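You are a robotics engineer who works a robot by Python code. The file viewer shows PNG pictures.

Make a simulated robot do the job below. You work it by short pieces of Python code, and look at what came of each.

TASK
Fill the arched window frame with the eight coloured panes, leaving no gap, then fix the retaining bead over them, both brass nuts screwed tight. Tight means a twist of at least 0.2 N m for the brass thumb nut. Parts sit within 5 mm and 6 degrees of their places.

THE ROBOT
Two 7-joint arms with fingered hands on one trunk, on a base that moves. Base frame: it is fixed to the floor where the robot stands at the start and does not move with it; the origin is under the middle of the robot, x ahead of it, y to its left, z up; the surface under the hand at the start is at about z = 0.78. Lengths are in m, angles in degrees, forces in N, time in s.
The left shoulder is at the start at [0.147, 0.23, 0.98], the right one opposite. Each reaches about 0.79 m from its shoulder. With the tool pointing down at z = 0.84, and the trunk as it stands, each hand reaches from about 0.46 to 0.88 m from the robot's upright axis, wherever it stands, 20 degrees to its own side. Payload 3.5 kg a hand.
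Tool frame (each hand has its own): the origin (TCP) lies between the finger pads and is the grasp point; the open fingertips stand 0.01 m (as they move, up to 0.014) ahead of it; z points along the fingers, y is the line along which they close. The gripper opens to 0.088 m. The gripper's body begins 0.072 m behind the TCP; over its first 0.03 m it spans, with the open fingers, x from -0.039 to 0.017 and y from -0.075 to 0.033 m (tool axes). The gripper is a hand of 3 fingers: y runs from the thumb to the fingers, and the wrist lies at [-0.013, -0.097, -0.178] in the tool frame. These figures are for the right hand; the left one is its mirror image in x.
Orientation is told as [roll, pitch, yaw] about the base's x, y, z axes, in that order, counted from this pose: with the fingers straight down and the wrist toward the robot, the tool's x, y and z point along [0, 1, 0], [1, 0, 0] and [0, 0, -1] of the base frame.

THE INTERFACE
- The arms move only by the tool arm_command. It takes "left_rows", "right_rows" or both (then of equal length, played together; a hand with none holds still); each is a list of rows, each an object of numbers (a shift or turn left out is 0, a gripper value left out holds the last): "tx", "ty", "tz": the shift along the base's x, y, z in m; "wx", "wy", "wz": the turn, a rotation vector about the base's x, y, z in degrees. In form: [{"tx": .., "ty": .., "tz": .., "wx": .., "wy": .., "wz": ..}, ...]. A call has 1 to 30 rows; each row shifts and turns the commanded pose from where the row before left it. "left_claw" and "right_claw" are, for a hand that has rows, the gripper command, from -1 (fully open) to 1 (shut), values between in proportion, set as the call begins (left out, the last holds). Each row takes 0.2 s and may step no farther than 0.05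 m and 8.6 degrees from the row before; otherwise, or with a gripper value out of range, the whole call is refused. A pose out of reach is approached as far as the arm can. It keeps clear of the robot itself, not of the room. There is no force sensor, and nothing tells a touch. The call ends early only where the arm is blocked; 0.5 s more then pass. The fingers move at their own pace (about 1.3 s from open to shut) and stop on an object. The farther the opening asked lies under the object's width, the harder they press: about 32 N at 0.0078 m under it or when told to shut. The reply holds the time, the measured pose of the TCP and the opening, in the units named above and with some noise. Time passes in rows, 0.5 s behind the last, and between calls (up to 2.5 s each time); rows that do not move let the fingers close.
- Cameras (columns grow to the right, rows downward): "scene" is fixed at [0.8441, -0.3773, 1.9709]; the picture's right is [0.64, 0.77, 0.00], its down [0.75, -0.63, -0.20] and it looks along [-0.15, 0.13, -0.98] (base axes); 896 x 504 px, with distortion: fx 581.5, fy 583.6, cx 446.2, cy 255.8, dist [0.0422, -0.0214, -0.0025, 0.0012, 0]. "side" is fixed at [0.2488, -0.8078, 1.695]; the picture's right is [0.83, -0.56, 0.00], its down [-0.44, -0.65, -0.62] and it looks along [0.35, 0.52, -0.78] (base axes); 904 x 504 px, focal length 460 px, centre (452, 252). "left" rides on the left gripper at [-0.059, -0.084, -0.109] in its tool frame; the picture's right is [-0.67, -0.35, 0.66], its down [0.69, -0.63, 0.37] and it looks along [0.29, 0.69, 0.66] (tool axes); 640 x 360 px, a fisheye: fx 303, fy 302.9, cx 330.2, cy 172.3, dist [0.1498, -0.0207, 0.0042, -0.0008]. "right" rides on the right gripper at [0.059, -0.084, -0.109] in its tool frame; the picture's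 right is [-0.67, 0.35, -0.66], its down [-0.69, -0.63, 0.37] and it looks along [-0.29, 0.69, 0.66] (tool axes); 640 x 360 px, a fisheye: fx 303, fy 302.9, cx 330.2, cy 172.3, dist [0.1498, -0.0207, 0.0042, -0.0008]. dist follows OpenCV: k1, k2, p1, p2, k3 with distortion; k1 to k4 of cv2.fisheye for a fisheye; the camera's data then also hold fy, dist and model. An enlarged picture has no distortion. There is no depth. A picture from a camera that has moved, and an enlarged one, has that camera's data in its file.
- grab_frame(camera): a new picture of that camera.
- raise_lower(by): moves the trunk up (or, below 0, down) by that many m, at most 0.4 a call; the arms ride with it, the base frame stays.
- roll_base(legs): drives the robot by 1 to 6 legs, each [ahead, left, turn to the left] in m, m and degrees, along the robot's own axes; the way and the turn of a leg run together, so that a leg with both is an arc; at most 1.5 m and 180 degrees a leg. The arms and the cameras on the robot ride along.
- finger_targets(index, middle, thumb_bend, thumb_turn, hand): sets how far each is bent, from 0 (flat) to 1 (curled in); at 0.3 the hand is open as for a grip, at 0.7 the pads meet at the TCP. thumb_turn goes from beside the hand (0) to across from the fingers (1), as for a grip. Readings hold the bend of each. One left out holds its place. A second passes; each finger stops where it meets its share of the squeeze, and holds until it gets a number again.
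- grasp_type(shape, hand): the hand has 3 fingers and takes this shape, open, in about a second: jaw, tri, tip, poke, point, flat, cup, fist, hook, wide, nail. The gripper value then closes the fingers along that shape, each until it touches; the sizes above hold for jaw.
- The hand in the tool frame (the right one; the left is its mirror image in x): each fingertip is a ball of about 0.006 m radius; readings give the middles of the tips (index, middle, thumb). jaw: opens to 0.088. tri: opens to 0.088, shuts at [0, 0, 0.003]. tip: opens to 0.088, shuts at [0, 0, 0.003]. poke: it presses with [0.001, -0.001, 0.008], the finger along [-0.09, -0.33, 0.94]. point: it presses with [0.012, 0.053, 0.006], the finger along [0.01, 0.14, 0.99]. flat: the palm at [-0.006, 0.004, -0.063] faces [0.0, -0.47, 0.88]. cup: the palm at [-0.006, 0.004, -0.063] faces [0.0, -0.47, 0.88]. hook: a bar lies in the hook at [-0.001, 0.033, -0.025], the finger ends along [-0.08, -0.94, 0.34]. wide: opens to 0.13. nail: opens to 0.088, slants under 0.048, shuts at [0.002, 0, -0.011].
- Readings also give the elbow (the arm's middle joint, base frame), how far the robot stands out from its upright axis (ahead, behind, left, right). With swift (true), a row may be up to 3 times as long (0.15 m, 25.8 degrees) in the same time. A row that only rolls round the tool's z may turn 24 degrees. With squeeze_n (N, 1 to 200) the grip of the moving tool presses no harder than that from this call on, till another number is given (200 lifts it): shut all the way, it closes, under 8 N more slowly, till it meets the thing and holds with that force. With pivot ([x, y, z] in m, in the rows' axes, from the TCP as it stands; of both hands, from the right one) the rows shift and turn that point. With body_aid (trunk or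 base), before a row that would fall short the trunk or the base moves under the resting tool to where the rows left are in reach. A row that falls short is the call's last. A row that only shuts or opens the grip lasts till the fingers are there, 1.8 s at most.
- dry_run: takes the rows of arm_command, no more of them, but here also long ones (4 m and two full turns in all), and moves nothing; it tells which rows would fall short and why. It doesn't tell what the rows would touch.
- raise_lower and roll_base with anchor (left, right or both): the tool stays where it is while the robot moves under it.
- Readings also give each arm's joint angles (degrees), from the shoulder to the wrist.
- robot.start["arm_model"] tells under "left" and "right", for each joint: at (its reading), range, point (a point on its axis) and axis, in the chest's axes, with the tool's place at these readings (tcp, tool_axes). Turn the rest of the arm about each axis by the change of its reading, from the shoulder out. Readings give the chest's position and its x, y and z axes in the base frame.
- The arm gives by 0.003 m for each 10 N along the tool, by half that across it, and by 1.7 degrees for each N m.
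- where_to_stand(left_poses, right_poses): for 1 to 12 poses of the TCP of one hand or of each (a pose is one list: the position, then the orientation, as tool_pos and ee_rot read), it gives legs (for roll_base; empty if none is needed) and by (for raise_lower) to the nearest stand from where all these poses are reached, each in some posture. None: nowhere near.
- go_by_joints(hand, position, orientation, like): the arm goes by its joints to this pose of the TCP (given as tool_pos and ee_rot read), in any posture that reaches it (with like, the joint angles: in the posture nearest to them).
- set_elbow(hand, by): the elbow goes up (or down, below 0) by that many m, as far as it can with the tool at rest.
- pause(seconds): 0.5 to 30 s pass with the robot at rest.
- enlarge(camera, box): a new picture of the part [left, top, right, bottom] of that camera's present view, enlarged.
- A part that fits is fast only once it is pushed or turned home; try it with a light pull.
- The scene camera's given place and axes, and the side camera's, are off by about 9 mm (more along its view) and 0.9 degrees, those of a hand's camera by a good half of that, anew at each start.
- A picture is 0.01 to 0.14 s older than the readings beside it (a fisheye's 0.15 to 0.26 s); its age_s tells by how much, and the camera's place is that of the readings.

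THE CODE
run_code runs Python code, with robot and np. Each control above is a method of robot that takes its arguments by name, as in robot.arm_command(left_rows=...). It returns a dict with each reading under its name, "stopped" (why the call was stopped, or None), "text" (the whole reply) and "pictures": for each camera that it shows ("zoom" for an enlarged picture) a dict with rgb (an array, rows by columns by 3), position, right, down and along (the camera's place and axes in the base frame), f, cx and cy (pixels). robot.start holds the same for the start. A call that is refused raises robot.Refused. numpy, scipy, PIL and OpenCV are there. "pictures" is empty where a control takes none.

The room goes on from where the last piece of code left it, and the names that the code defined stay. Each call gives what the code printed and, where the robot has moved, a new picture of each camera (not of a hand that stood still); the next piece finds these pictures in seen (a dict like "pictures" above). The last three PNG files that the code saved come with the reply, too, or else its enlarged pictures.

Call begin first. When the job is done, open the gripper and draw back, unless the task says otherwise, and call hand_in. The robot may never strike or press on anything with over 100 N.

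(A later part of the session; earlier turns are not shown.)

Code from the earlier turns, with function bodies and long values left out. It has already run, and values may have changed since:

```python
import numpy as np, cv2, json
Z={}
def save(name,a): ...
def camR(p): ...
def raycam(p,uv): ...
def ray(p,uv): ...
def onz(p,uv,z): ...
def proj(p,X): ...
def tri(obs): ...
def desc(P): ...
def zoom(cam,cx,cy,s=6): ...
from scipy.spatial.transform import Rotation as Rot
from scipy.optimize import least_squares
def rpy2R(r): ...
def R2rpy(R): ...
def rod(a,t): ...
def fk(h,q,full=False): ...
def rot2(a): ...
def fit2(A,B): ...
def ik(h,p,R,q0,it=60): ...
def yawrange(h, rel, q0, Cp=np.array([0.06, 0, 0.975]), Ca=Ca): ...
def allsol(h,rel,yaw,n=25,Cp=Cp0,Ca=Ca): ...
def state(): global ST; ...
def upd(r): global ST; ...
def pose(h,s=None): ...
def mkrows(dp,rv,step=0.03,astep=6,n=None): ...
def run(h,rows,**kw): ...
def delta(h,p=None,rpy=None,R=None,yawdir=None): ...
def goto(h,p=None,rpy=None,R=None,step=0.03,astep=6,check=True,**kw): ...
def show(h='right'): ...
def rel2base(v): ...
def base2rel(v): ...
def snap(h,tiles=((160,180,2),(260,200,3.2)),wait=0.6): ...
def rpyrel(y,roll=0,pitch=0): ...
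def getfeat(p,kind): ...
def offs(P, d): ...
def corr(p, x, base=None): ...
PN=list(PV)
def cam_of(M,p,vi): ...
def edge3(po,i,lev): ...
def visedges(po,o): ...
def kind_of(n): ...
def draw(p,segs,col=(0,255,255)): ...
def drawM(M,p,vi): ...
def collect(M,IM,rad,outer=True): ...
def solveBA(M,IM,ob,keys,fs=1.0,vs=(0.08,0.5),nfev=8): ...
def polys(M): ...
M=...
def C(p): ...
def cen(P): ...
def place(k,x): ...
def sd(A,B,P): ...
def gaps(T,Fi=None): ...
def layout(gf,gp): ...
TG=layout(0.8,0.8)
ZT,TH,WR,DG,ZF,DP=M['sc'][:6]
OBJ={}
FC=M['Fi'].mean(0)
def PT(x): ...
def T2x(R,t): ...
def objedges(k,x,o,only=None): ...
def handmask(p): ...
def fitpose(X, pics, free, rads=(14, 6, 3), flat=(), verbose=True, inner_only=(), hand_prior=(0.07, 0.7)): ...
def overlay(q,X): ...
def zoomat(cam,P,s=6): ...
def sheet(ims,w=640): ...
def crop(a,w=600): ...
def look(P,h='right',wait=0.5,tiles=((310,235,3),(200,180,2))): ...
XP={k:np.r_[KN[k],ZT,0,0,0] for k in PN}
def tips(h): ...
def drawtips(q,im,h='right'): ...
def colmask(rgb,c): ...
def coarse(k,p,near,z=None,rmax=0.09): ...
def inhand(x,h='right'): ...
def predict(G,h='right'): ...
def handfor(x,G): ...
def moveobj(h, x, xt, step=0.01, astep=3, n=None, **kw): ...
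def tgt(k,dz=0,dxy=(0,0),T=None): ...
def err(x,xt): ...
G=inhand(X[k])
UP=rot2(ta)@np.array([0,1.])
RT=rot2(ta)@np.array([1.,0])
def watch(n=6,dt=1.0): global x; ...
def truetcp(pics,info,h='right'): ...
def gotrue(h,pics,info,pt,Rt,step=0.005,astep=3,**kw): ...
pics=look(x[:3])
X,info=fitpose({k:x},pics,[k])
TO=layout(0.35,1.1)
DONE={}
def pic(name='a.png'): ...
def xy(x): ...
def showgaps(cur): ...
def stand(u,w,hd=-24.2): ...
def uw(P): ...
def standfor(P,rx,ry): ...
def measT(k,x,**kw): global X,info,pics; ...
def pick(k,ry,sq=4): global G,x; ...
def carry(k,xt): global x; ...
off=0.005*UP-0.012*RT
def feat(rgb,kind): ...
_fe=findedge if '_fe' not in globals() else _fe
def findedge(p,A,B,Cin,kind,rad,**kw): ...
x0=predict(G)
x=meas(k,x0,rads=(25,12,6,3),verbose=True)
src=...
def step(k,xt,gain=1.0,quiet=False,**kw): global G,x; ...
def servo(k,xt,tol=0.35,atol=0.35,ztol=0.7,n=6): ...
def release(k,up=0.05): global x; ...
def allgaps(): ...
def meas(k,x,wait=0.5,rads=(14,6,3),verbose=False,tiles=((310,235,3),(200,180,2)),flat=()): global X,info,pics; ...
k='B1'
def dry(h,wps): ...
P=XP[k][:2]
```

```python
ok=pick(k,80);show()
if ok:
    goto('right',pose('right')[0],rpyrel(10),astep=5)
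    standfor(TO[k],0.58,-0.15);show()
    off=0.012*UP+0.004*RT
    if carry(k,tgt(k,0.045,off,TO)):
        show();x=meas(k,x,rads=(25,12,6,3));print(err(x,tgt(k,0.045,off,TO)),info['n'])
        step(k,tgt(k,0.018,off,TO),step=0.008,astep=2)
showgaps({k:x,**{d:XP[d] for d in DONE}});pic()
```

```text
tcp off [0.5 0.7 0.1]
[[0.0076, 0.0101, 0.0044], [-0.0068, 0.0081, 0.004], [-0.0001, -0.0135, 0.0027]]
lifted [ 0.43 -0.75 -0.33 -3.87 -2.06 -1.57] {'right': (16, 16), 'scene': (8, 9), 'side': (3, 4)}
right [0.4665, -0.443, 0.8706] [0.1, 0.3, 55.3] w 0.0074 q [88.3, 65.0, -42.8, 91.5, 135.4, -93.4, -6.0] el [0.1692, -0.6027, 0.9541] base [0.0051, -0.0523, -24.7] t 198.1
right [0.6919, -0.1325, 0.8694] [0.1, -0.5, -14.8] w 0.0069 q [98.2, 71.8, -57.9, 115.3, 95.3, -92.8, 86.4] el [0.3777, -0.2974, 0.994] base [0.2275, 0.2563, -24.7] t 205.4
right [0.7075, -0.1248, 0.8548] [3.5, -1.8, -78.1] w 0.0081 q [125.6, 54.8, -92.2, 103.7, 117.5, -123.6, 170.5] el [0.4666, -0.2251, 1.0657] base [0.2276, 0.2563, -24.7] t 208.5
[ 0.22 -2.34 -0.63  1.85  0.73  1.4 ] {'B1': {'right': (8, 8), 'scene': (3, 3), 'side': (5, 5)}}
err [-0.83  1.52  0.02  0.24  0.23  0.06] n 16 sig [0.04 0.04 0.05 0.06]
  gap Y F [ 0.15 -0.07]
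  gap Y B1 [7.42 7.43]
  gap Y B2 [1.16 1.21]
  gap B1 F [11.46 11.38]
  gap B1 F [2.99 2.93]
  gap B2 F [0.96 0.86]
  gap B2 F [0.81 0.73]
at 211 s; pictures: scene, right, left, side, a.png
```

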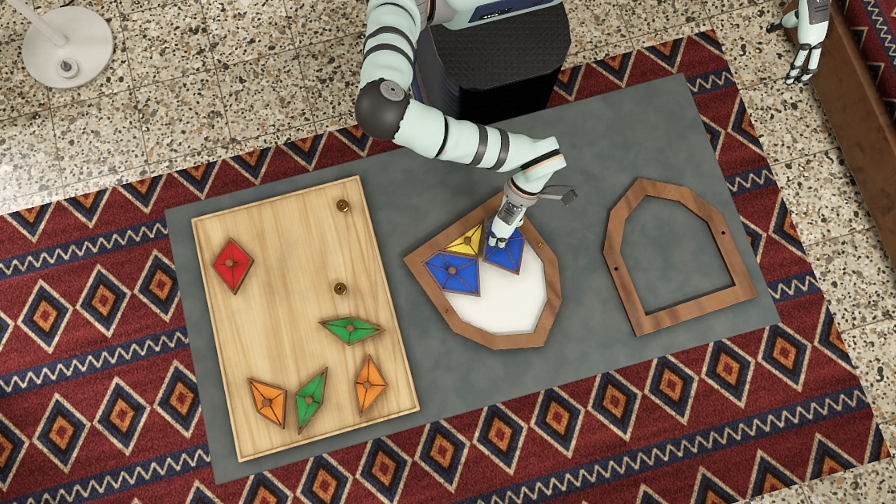

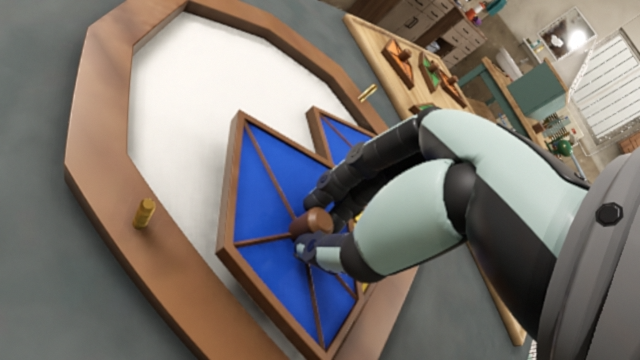

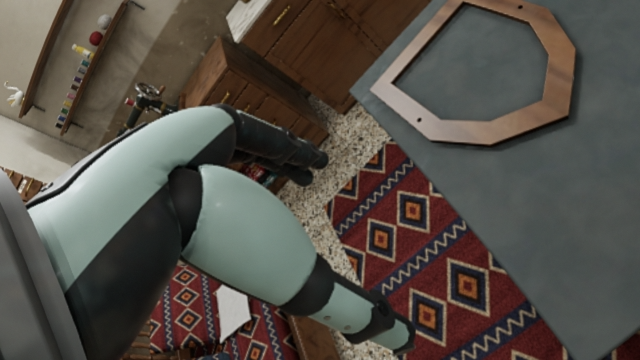

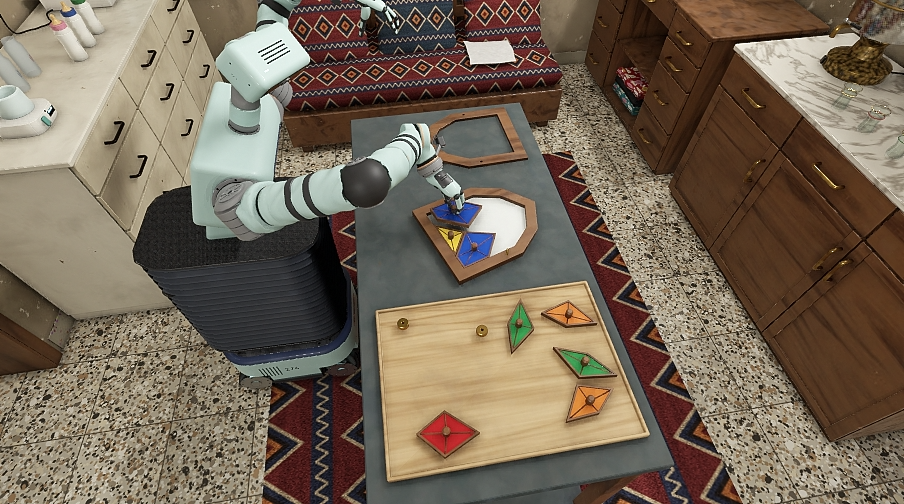

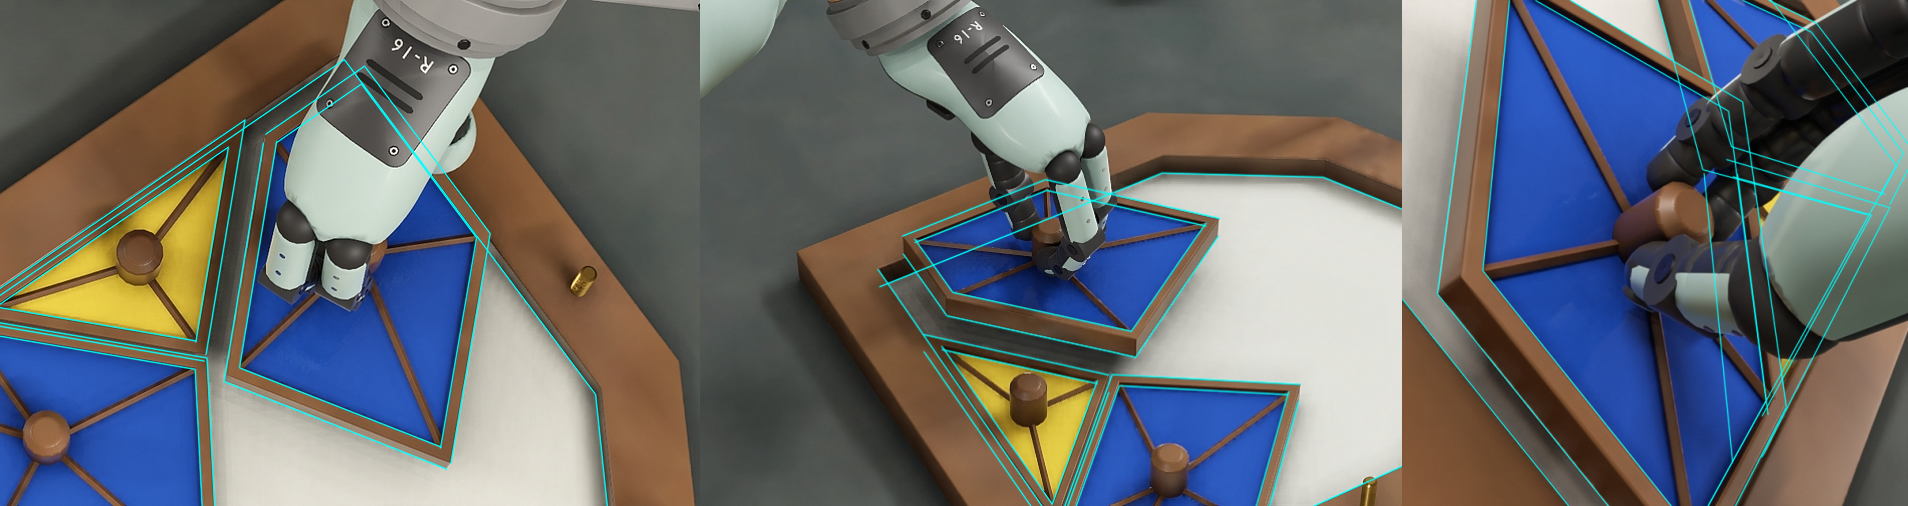

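```python
step(k,tgt(k,0.003,off,TO),step=0.004,astep=1)
step(k,tgt(k,0.002,0.004*UP+0.0015*RT,TO),step=0.002,astep=1)
step(k,tgt(k,0.001,0.0012*UP+0.0005*RT,TO),step=0.002,astep=1)
print(servo(k,tgt(k,0.0,(0,0),TO),ztol=0.6));show()
showgaps({k:x,**{d:XP[d] for d in DONE}});pic()
```

```text
err [-1.71 -0.2  -0.43 -0.6   0.26 -0.25] n 16 sig [0.05 0.04 0.05 0.06]
err [ 0.99 -1.47 -0.25  0.47 -0.04 -0.11] n 17 sig [0.05 0.04 0.07 0.06]
err [ 0.44 -0.21  0.73  0.26  0.1   0.2 ] n 17 sig [0.04 0.04 0.05 0.06]
err [-0.25 -0.5   0.64  0.28 -0.41 -0.03] n 17 sig [0.05 0.04 0.07 0.06]
err [ 0.4   0.2  -0.12  0.12 -0.11 -0.07] n 17 sig [0.04 0.03 0.05 0.06]
err [-0.04  0.49  0.26  0.01  0.13 -0.1 ] n 17 sig [0.05 0.03 0.05 0.06]
err [-0.05  0.5   0.25  0.03  0.11 -0.12] n 17 sig [0.05 0.03 0.05 0.06]
err [-0.05  0.5   0.23  0.04  0.09 -0.11] n 17 sig [0.05 0.03 0.05 0.06]
err [ 0.36  0.3  -0.08  0.16 -0.14 -0.1 ] n 17 sig [0.04 0.03 0.05 0.06]
False
right [0.695, -0.1165, 0.8106] [4.7, -4.8, -79.2] w 0.0082 q [140.4, 47.4, -119.2, 108.0, 110.9, -98.2, 171.0] el [0.4742, -0.1798, 1.1236] base [0.2275, 0.2563, -24.7] t 221.3
  gap Y F [ 0.15 -0.07]
  gap Y B1 [2.   1.77]
  gap Y B2 [1.16 1.21]
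  gap B1 F [0.74 0.78]
  gap B1 F [-0.04  0.1 ]
  gap B2 F [0.96 0.86]
  gap B2 F [0.81 0.73]
at 221 s; pictures: scene, right, side, a.png
```

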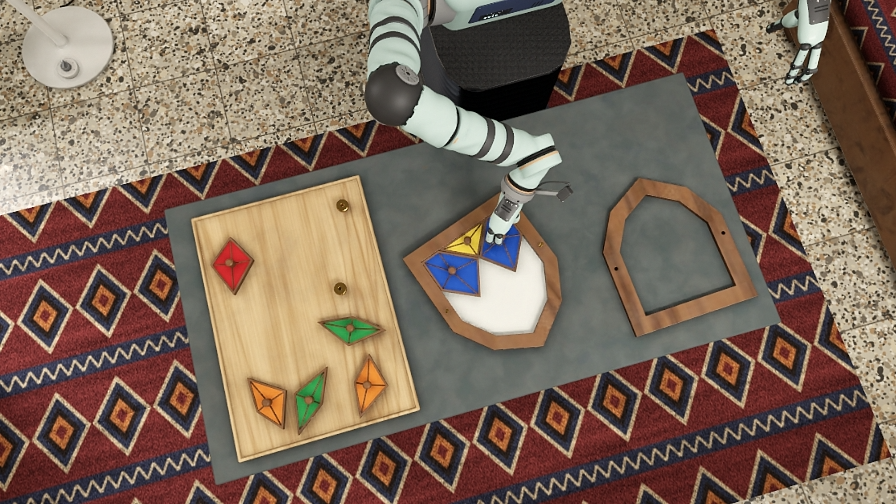

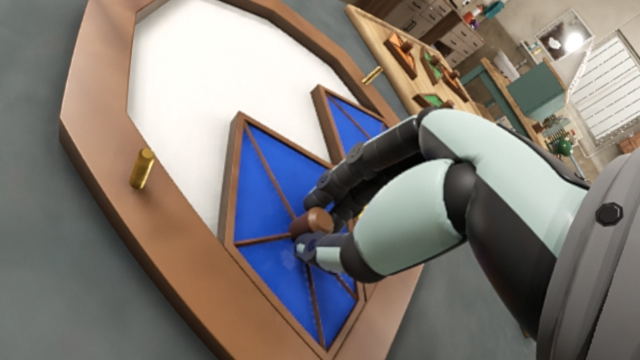

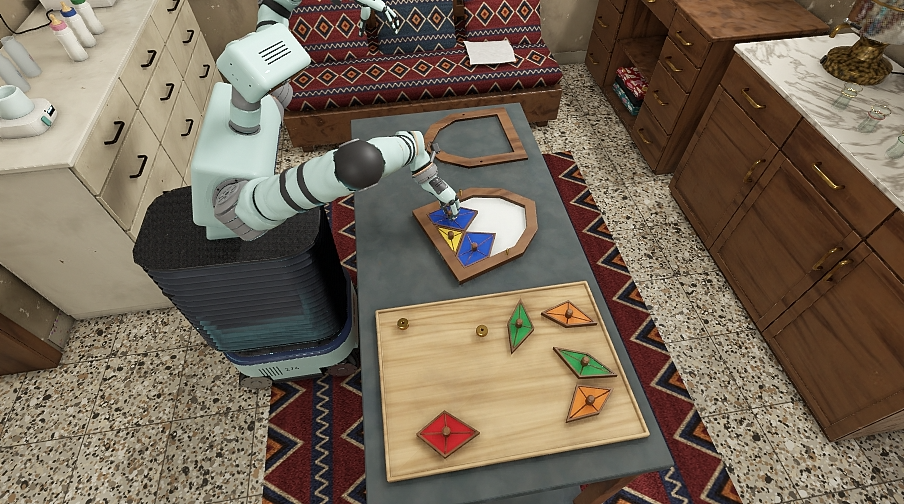

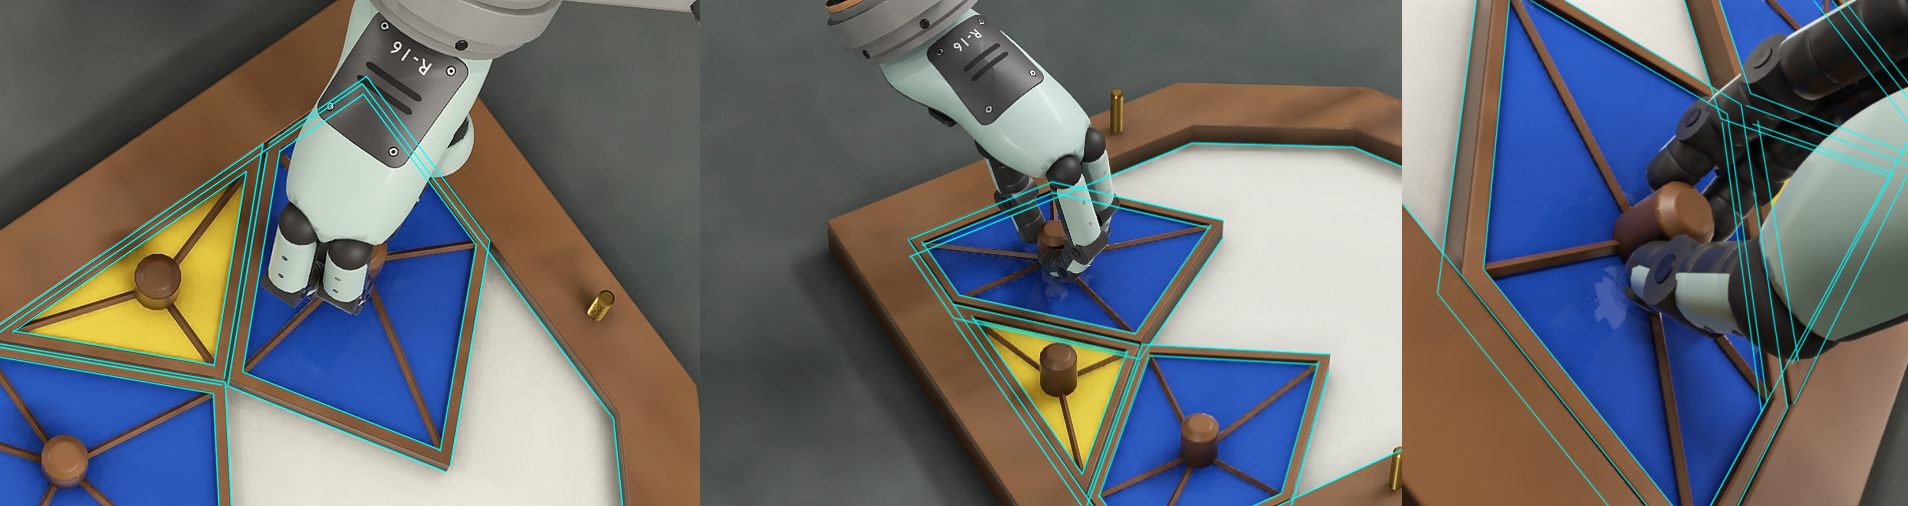

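```python
run('right',mkrows(np.r_[-0.0007*UP,0],[0,0,0],n=1));x=meas(k,x);print(err(x,tgt(k,0,(0,0),TO)))
release(k);allgaps()
def unwind(z=0.90,ry=0):
    p=pose('right')[0];goto('right',np.r_[p[:2],z],rpyrel(ry),step=0.02)
unwind()
k='G2';standfor(XP[k],0.62,-0.17);show()
ok=pick(k,45);show()
if ok:
    standfor(TO[k],0.62,-0.13);show()
    off=0.008*UP+0.012*RT
    if carry(k,tgt(k,0.045,off,TO)):
        show();x=meas(k,x,rads=(25,12,6,3));print(err(x,tgt(k,0.045,off,TO)),info['n'])
        step(k,tgt(k,0.018,off,TO),step=0.008,astep=2)
showgaps({k:x,**{d:XP[d] for d in DONE}});pic()
```

```text
[ 0.16  0.19 -0.19  0.14 -0.22 -0.17]
released [-0.07  0.29  0.04  0.01  0.07 -0.07]
  gap Y F [ 0.15 -0.07]
  gap Y B1 [1.64 1.46]
  gap Y B2 [1.16 1.21]
  gap B1 F [0.31 0.33]
  gap B1 F [0.03 0.13]
  gap B2 F [0.96 0.86]
  gap B2 F [0.81 0.73]
right [0.6178, -0.4316, 0.8996] [-0.1, 0.2, -24.3] w 0.0315 q [138.3, 73.0, -100.1, 117.7, 100.8, -80.2, 101.0] el [0.297, -0.5742, 1.118] base [0.1483, -0.0605, -24.4] t 232.3
tcp off [ 1.6 -0.2  1.3]
tcp off [0.8 0.2 0.4]
[[0.0068, 0.0105, 0.0032], [-0.0071, 0.0097, 0.0029], [0.0005, -0.0127, 0.0033]]
lifted [ 1.08  0.21 -0.19 -1.8  -0.3   2.56] {'right': (14, 14), 'scene': (3, 3), 'side': (3, 3)}
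right [0.648, -0.4708, 0.8701] [-0.1, -0.2, 20.5] w 0.0089 q [117.6, 77.2, -86.2, 101.1, 117.6, -57.3, 19.9] el [0.2836, -0.6041, 1.0536] base [0.1482, -0.0606, -24.4] t 245.0
right [0.7686, -0.1514, 0.8681] [-0.1, 0.2, 19.4] w 0.0089 q [117.6, 77.1, -86.3, 100.9, 117.8, -57.7, 19.9] el [0.4026, -0.2789, 1.0566] base [0.2762, 0.2746, -25.7] t 248.7
right [0.791, -0.1193, 0.8562] [1.5, -0.8, -46.2] w 0.0089 q [135.1, 59.4, -104.8, 106.0, 98.5, -86.6, 125.3] el [0.4797, -0.2195, 1.1044] base [0.2762, 0.2746, -25.7] t 251.9
[-0.43  1.65  1.42  1.51 -0.19  0.31] {'G2': {'right': (8, 8), 'scene': (3, 3), 'side': (3, 3)}}
err [ 1.89  0.68  0.04  0.24 -0.11  0.33] n 14 sig [0.06 0.05 0.07 0.06]
  gap Y F [ 0.15 -0.07]
  gap Y B1 [1.64 1.46]
  gap Y B2 [1.16 1.21]
  gap B1 F [0.31 0.33]
  gap B1 F [0.03 0.13]
  gap B1 G2 [-0.19  0.35]
  gap B2 F [0.96 0.86]
  gap B2 F [0.81 0.73]
  gap G2 F [11.9  11.51]
  gap G2 F [4.9  4.43]
at 254 s; pictures: scene, right, left, side, a.png
```

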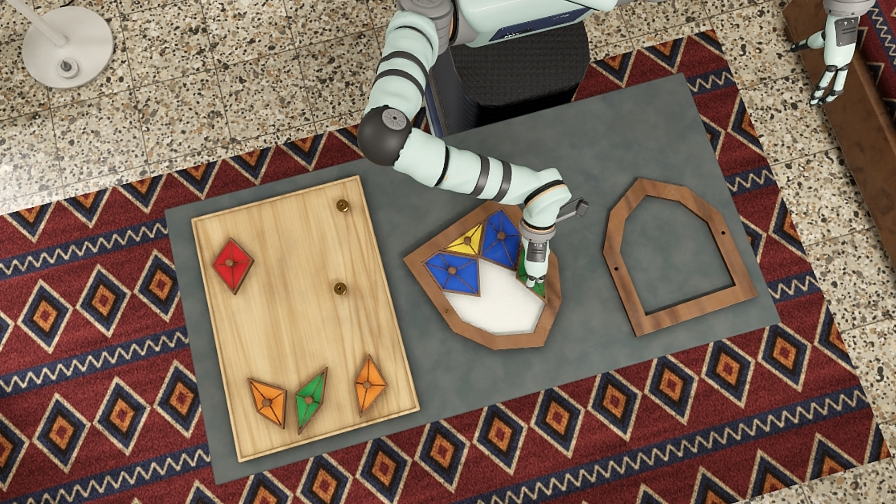

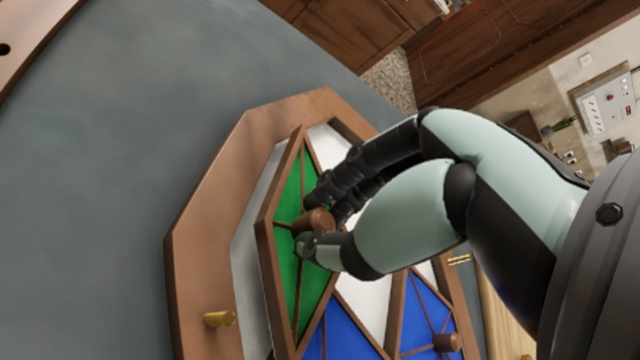

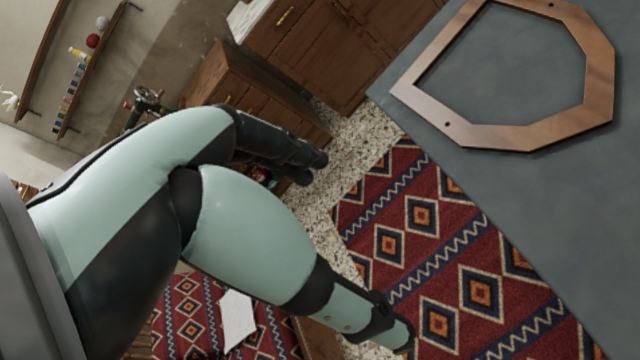

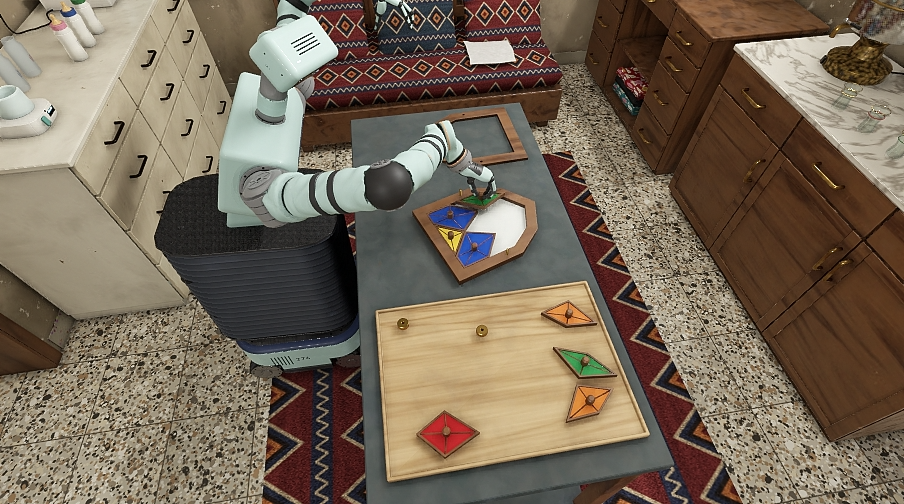

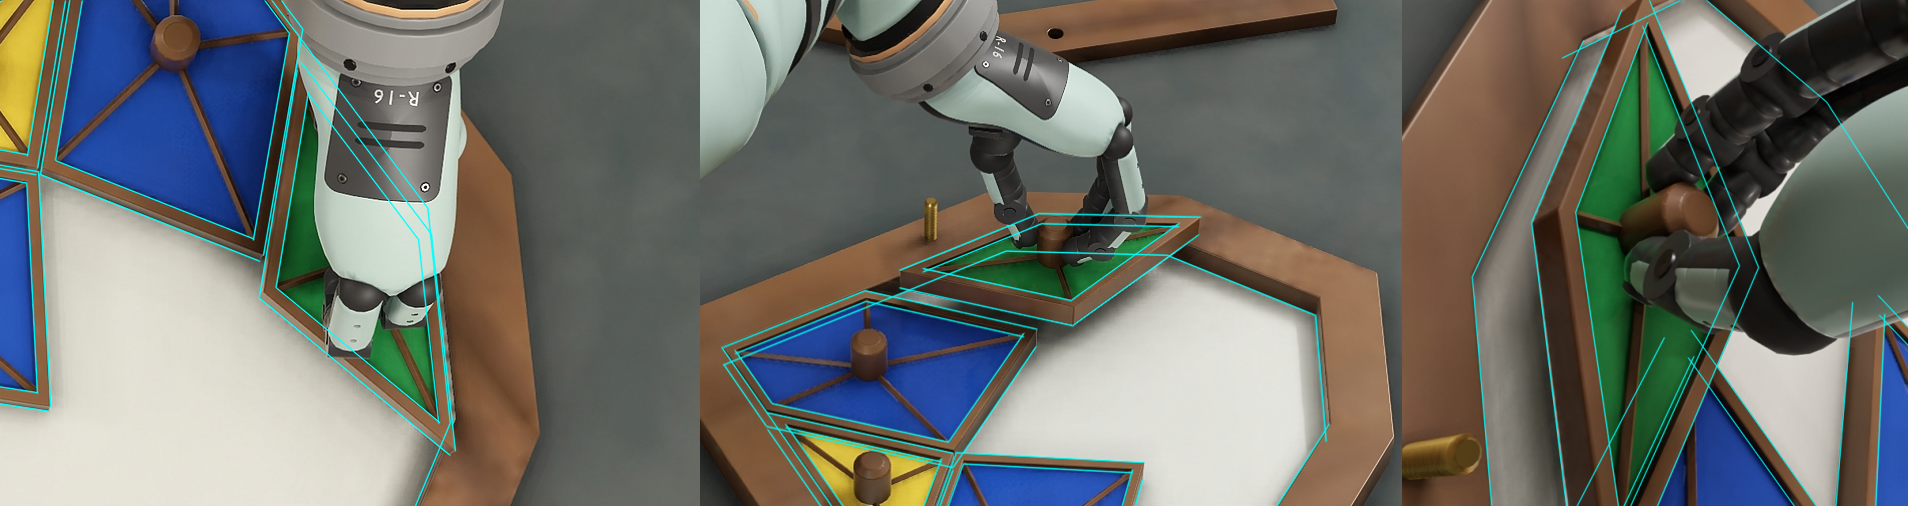

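```python
src=r'''
def sep(P,Q):
    return max(max(sd(P[i],P[(i+1)%len(P)],Q).min() for i in range(len(P))),max(sd(Q[i],Q[(i+1)%len(Q)],P).min() for i in range(len(Q))))
def framepoly():
    return (M['Fi']-FC)@rot2(XP['F'][5]).T+XP['F'][:2]
def clear(k,t):
    P=place(k,t);Fp=framepoly();o={'F':min((-sd(Fp[j],Fp[(j+1)%7],P)).min() for j in range(7))}
    for d in DONE:
        if d!=k and np.linalg.norm(XP[d][:2]-t[:2])<0.13:o[d]=sep(P,place(d,xy(XP[d])))
    return {a:round(float(b*1000),2) for a,b in o.items()}
from scipy.optimize import minimize
def entry(k,rmax=0.03,want=4.0):
    t0=TO[k];best=None
    f=lambda v:-min(want,min(clear(k,t0+v*[1e-3,1e-3,1]).values()))+0.02*np.hypot(v[0],v[1])+0.03*abs(v[2])+max(0,np.hypot(v[0],v[1])-rmax*1000)
    for s in range(6):
        r=minimize(f,np.random.default_rng(s).normal(size=3)*[2,2,0.3],method='Nelder-Mead',options=dict(initial_simplex=None,xatol=0.02,fatol=0.005))
        r=minimize(f,r.x,method='Nelder-Mead',options=dict(initial_simplex=r.x+np.vstack([np.zeros(3),np.diag([1.5,1.5,0.7])]),xatol=0.02,fatol=0.005))
        if best is None or r.fun<best.fun:best=r
    return best.x*[1e-3,1e-3,1]
def at(k,v,dz,f=1.0):
    t=tgt(k,dz,f*v[:2],TO);t[5]+=f*v[2];return t
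'''
open('lib9.py','w').write(src);exec(src)
v=entry(k);print(v,[clear(k,xy(at(k,v,0,f))) for f in(1,0.6,0.3,0)])
step(k,at(k,v,0.015),step=0.003,astep=1);print(clear(k,xy(x)))
if min(clear(k,xy(x)).values())<1.5: step(k,at(k,v,0.014),step=0.003,astep=1);print(clear(k,xy(x)))
pic()
```

```text
[ 0.0007 -0.0011 -0.1987] [{'F': 0.84, 'B1': 0.84}, {'F': 0.65, 'B1': 0.92}, {'F': 0.51, 'B1': 0.97}, {'F': 0.31, 'B1': 0.95}]
err [-0.34  0.57  0.45  0.36 -0.04  0.12] n 14 sig [0.07 0.05 0.07 0.06]
{'F': 0.59, 'B1': 0.97}
err [ 0.14 -0.22  0.36 -0.1   0.03 -0.16] n 14 sig [0.07 0.05 0.07 0.06]
{'F': 0.91, 'B1': 0.77}
at 257 s; pictures: scene, right, side, a.png
```

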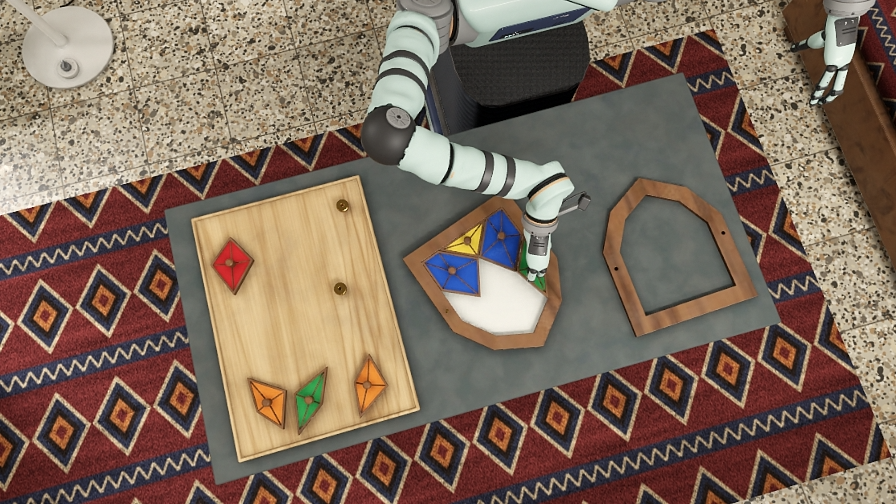

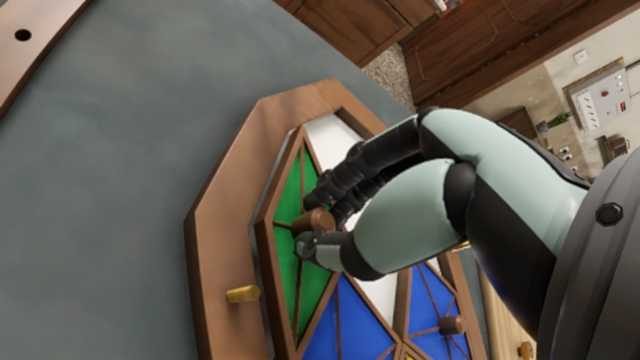

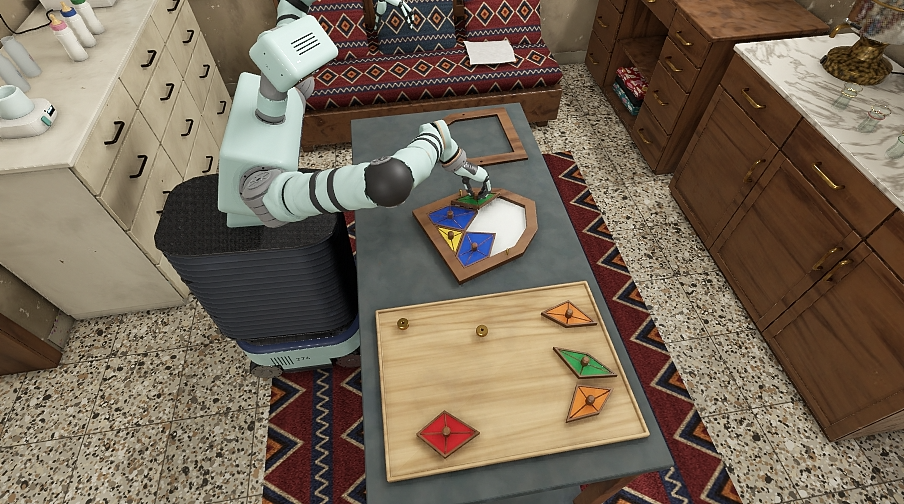

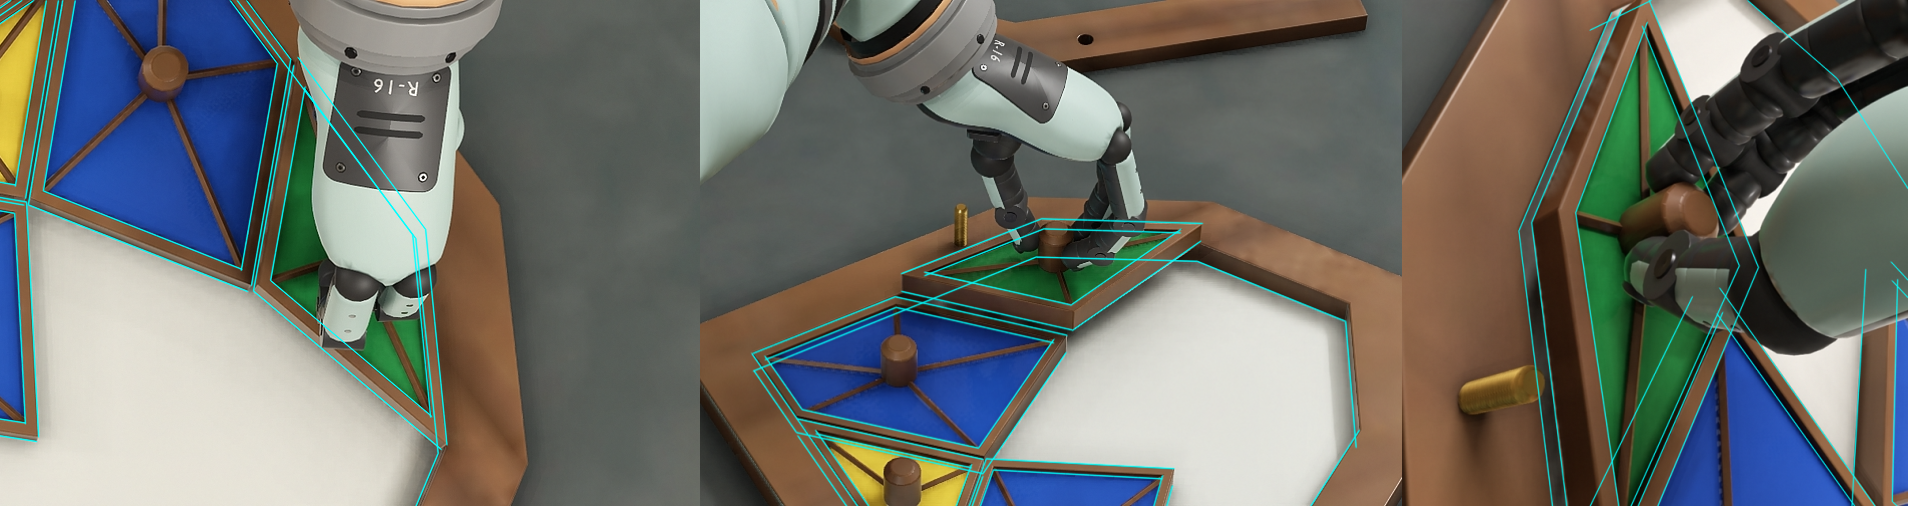

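```python
def sink(k,v,zs=(0.012,0.009,0.005,0.002)):
    for dz in zs:
        e=step(k,at(k,v,dz),gain=0.9,step=0.0015,astep=0.6);print('   ',dz,clear(k,xy(x)))
        if np.hypot(e[3],e[4])>2.5 or e[2]>2.5: print('caught?');return False
    return True
if sink(k,v):
    print(servo(k,tgt(k,0.0,(0,0),TO),tol=0.45,ztol=0.6,n=4))
showgaps({k:x,**{d:XP[d] for d in DONE}});pic()
```

```text
err [-0.07 -0.05 -0.12 -0.29  0.06 -0.1 ] n 14 sig [0.07 0.05 0.07 0.06]
    0.012 {'F': 0.91, 'B1': 0.72}
err [ 0.25  0.52 -1.14 -0.83  0.45 -0.07] n 13 sig [0.07 0.05 0.08 0.06]
    0.009 {'F': 0.26, 'B1': 1.34}
err [-0.08 -1.31  1.56  0.77 -0.8   0.19] n 14 sig [0.06 0.04 0.06 0.06]
    0.005 {'F': 1.33, 'B1': -0.08}
err [-0.37 -1.14 -0.75  0.04 -0.07  0.01] n 14 sig [0.07 0.05 0.08 0.06]
    0.002 {'F': 1.65, 'B1': -0.16}
err [-0.02  0.15  0.18 -1.33  1.08 -0.22] n 12 sig [0.08 0.05 0.06 0.06]
err [-0.1   0.41  0.09  0.34 -0.17  0.18] n 13 sig [0.06 0.04 0.06 0.06]
True
  gap Y F [ 0.15 -0.07]
  gap Y B1 [1.64 1.46]
  gap Y B2 [1.16 1.21]
  gap B1 F [0.31 0.33]
  gap B1 F [0.03 0.13]
  gap B1 G2 [0.93 1.27]
  gap B2 F [0.96 0.86]
  gap B2 F [0.81 0.73]
  gap G2 F [ 0.15 -0.06]
  gap G2 F [ 0.11 -0.18]
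at 264 s; pictures: scene, right, side, a.png
```

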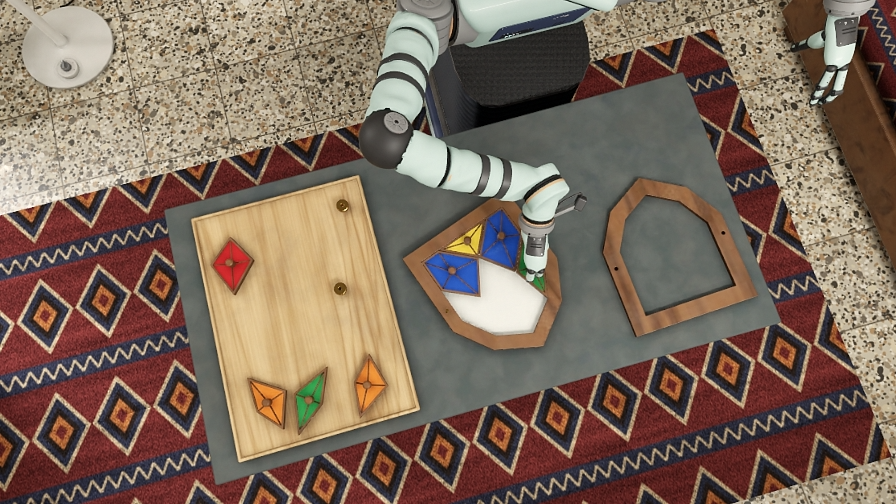

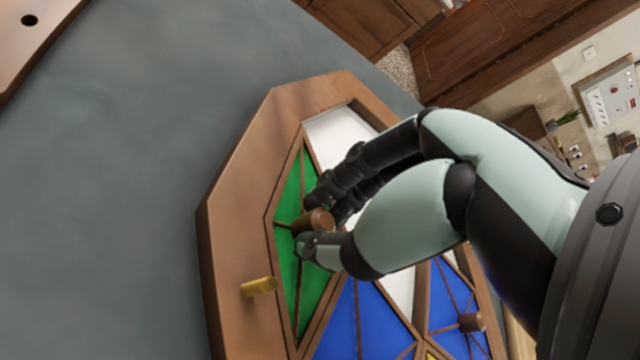

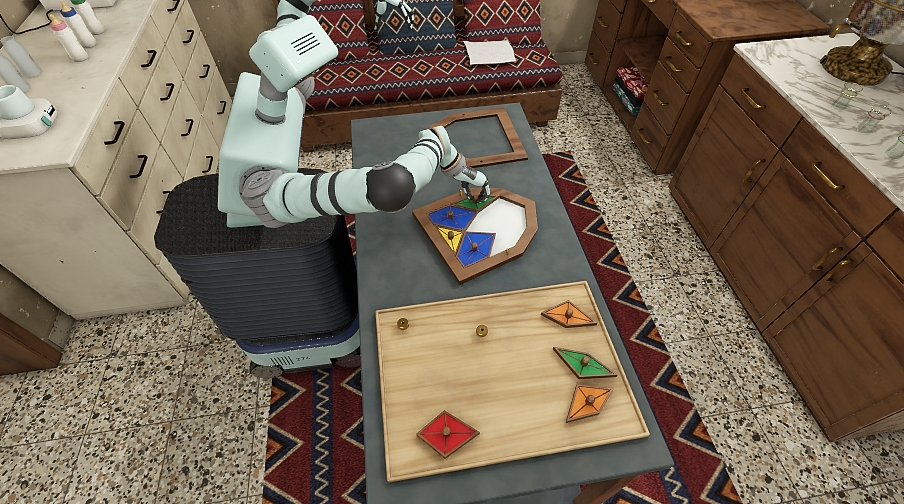

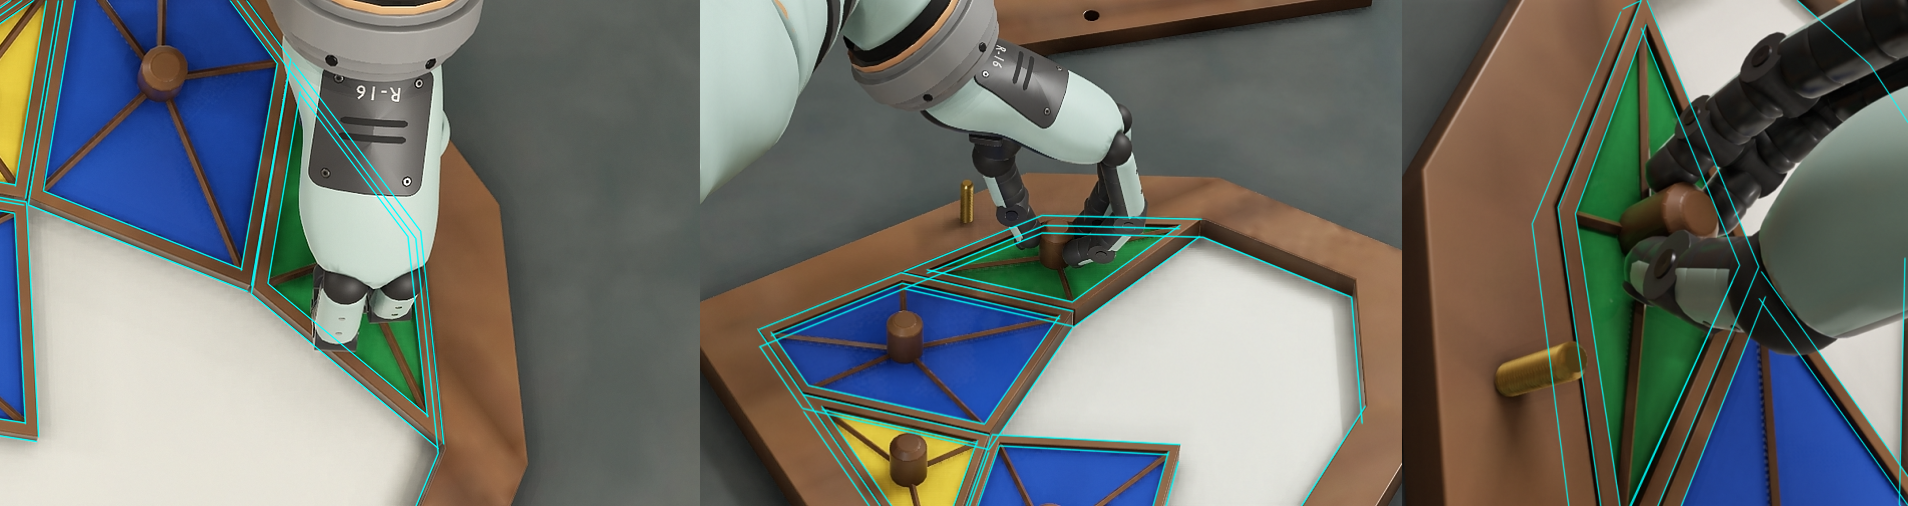

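```python
release(k)
def survey(names=None,verbose=True):
    global pics,info,X
    names=names or list(DONE)
    upd(robot.pause(seconds=0.5))
    c=np.r_[XP['F'][:2],ZT];pts=[c+np.r_[a*UP+b*RT,0] for a,b in((-0.07,-0.05),(-0.07,0.05),(0.05,-0.05),(0.05,0.05))]
    pics=[zoomat('scene',p) for p in pts]+[zoomat('side',c+np.r_[0.03*s*RT,0]) for s in(-1,1)]
    X,info=fitpose({d:XP[d] for d in names+['F']},pics,names+['F'],rads=(10,5,3),verbose=False,inner_only=PN,flat=['F'])
    for d in names+['F']:
        if verbose: print(d,'moved',err(X[d],XP[d]),'to target',err(X[d],tgt(d,0,(0,0),TG)) if d!='F' else '',info['n'][d])
        if d!='F' or sum(a for a,b in info['n'][d].values())>=8: XP[d]=X[d]
def regrip(k,ry,sq=4):
    global x
    x=XP[k];rp=rpyrel(ry)
    if goto('right',np.r_[x[:2],0.86],rp,step=0.025,right_claw=0.3) is None: return False
    if goto('right',np.r_[x[:2],0.828],rp,step=0.01) is None: return False
    x=meas(k,x,flat=[k]);gotrue('right',pics,info,np.r_[x[:2],0.8095],rpy2R(rp))
    for i in range(3):
        x=meas(k,x,flat=[k]);p,R=truetcp(pics,info);e=p-np.r_[x[:2],0.8095];print('tcp off',np.round(e*1000,1))
        if np.abs(e).max()<0.0012:break
        gotrue('right',pics,info,np.r_[x[:2],0.8095]+0.3*e,R,step=0.001)
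    run('right',[dict(tx=0)]*5,right_claw=1,squeeze_n=sq);x=meas(k,x);return True
k='B2';regrip(k,10);print(err(x,tgt(k,0,(0,0),TO)))
step(k,tgt(k,0.0003,-0.0005*UP+0.0003*RT,TO),step=0.001)
if np.hypot(*err(x,tgt(k,0,-0.0002*UP+0.0002*RT,TO))[:2])>0.35: step(k,tgt(k,0.0,-0.0005*UP+0.0003*RT,TO),step=0.001)
release(k);unwind()
k='G1';standfor(XP[k],0.62,-0.17);show();survey();allgaps()
P=XP[k][:2]
for y in(60,70,80):print(y,dry('right',[(np.r_[P,0.875],rpyrel(y)),(np.r_[P,0.81],rpyrel(y)),(np.r_[P,0.87],rpyrel(y))]))
save('a.png',overlay(info['cams'][4],X))
```

```text
released [-0.46  0.52 -0.17 -0.   -0.01  0.42]
tcp off [-0.3 -0.9 -0. ]
[-0.13  0.6   0.2   0.23  0.14 -0.08]
err [ 0.38  0.85 -0.08  0.27  0.13 -0.08] n 18 sig [0.04 0.03 0.06 0.06]
err [ 0.42  0.06  0.22  0.27  0.12 -0.11] n 18 sig [0.04 0.03 0.06 0.06]
released [-0.1  -0.23  0.21  0.11  0.14 -0.12]
right [0.5291, -0.6684, 0.9003] [-0.1, -0.3, -24.0] w 0.0286 q [132.0, 94.4, -98.9, 116.0, 100.5, -72.8, 74.6] el [0.1553, -0.7194, 1.0861] base [0.1054, -0.1678, -23.7] t 287.1
B2 moved [-0.01 -0.05  0.07 -0.06  0.05  0.06] to target [-0.5  -0.62  0.28  0.05  0.19 -0.06] {'scene': (15, 15), 'side': (8, 8)}
Y moved [ 0.08  0.01  0.14 -0.18  0.09 -0.05] to target [-0.65 -0.1   0.23 -0.11  0.14  0.04] {'scene': (7, 7), 'side': (6, 6)}
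B1 moved [-0.18 -0.25  0.22 -0.05  0.12 -0.06] to target [-0.58  0.45  0.26 -0.04  0.19 -0.13] {'scene': (10, 10), 'side': (10, 10)}
G2 moved [-0.15 -0.16  0.36 -0.16  0.19  0.11] to target [-0.5   0.77  0.19 -0.16  0.18  0.53] {'scene': (13, 13), 'side': (8, 8)}
F moved [ 0.04  0.02  0.    0.    0.   -0.17] to target  {'scene': (9, 9), 'side': (8, 10)}
  gap Y F [0.18 0.06]
  gap Y B1 [1.27 1.07]
  gap Y B2 [1.33 1.2 ]
  gap B1 F [0.15 0.21]
  gap B1 F [0.24 0.41]
  gap B1 G2 [0.41 1.31]
  gap B2 F [0.3  0.33]
  gap B2 F [0.09 0.22]
  gap G2 F [ 0.63 -0.  ]
  gap G2 F [ 0.49 -0.22]
60 (6, 'every row is in reach')
70 (6, 'every row is in reach')
80 (7, 'every row is in reach')
at 288 s; pictures: scene, right, left, side, a.png
```

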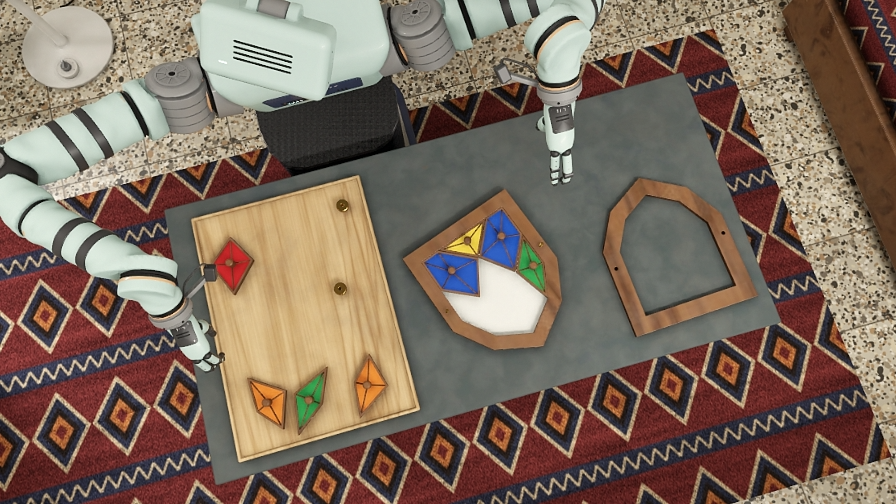

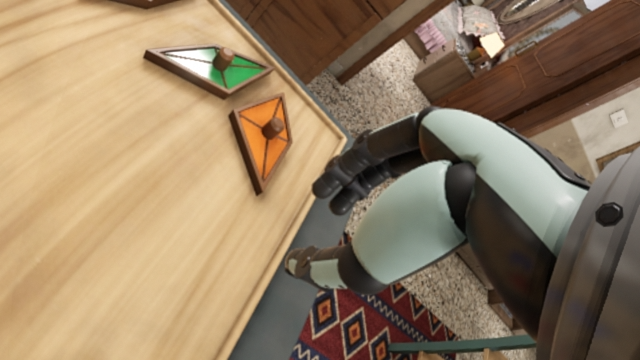

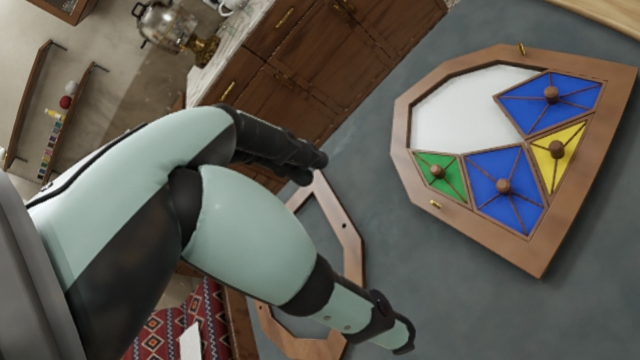

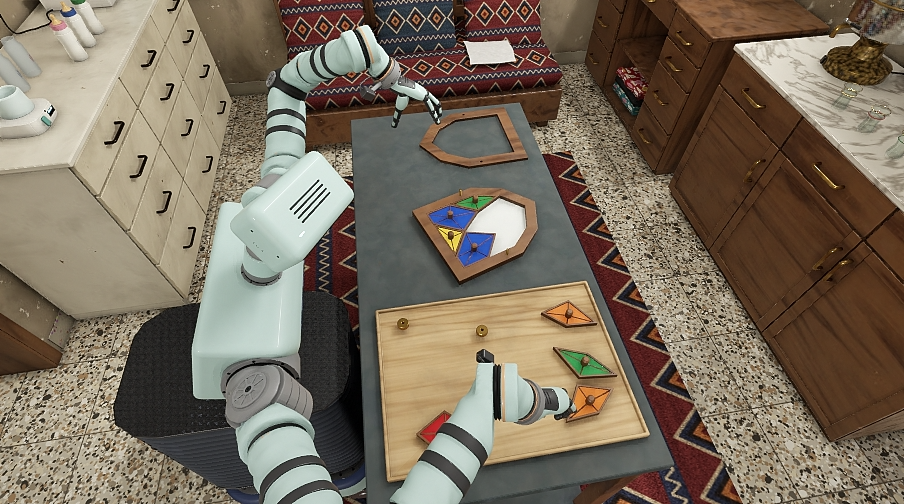

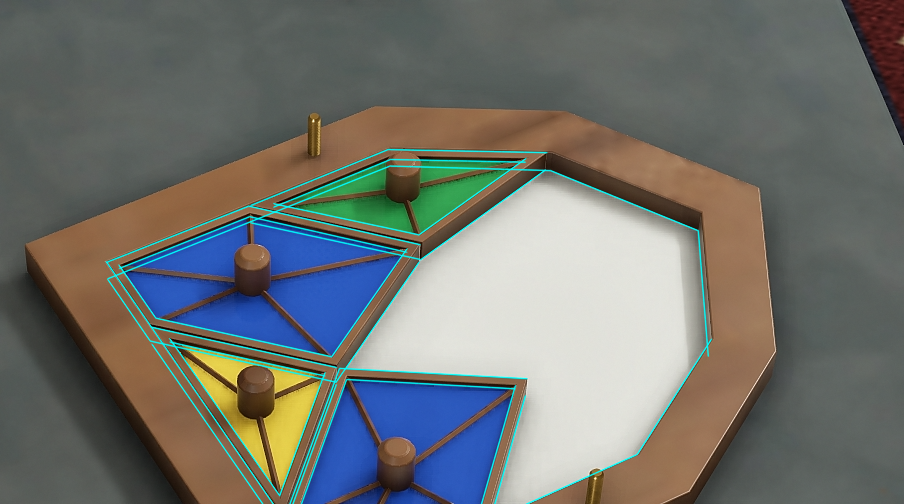

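```python
FO=M['Fo']-FC
OBJ['Fout']=[(FO,0,0,1,'brown',1)]
def fit_fout(pp,x0):
    # only edges whose wall faces away from the camera
    ob=[];R,t=PT(x0)
    for p in pp:
        q=C(p);m=handmask(p)
        for i,lev,A,B,Cc in visedges((FO,0,0,1),R.T@(q['position']-t)):
            if lev: continue
            r=findedge(q,R@A+t,R@B+t,R@Cc+t,'brown',5,thr=7,mask=m)
            if r is not None and r[1]>20: ob.append((i,onz(q,r[0],ZF)[:,:2]))
    f=lambda v:np.concatenate([sd(*(FO[[i,(i+1)%7]]@rot2(v[2]).T+v[:2]/1000),P)*1000 for i,P in ob])
    s=least_squares(f,[x0[0]*1000,x0[1]*1000,x0[5]],loss='soft_l1',f_scale=0.2);return s.x,len(ob),np.abs(s.fun).max(),sorted({i for i,_ in ob})
x0=np.r_[FC,ZF,0,0,0]
ref=fit_fout([Z[n] for n in('sc_f1','sc_f2','sc_f3','sd_f1','sd_f2','z2','s2')],x0);print(ref)
def framepics():
    return [zoom('scene',*c) for c in((480,228),(455,300),(510,315))]+[zoom('side',*c) for c in((478,222),(478,252))]+[zoom('scene',490,270,2.54)]
print(fit_fout(framepics(),x0))
```

```text
(array([ 775.5687, -185.6767,   -0.0116]), 17, np.float64(0.2875165525259574), [0, 1, 2, 3, 6])
(array([ 775.55  , -185.7013,   -0.0138]), 13, np.float64(0.3069289181568162), [0, 1, 2, 3, 6])
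at 288 s; pictures: 799_zoom.png, 800_zoom.png, 801_zoom.png
```

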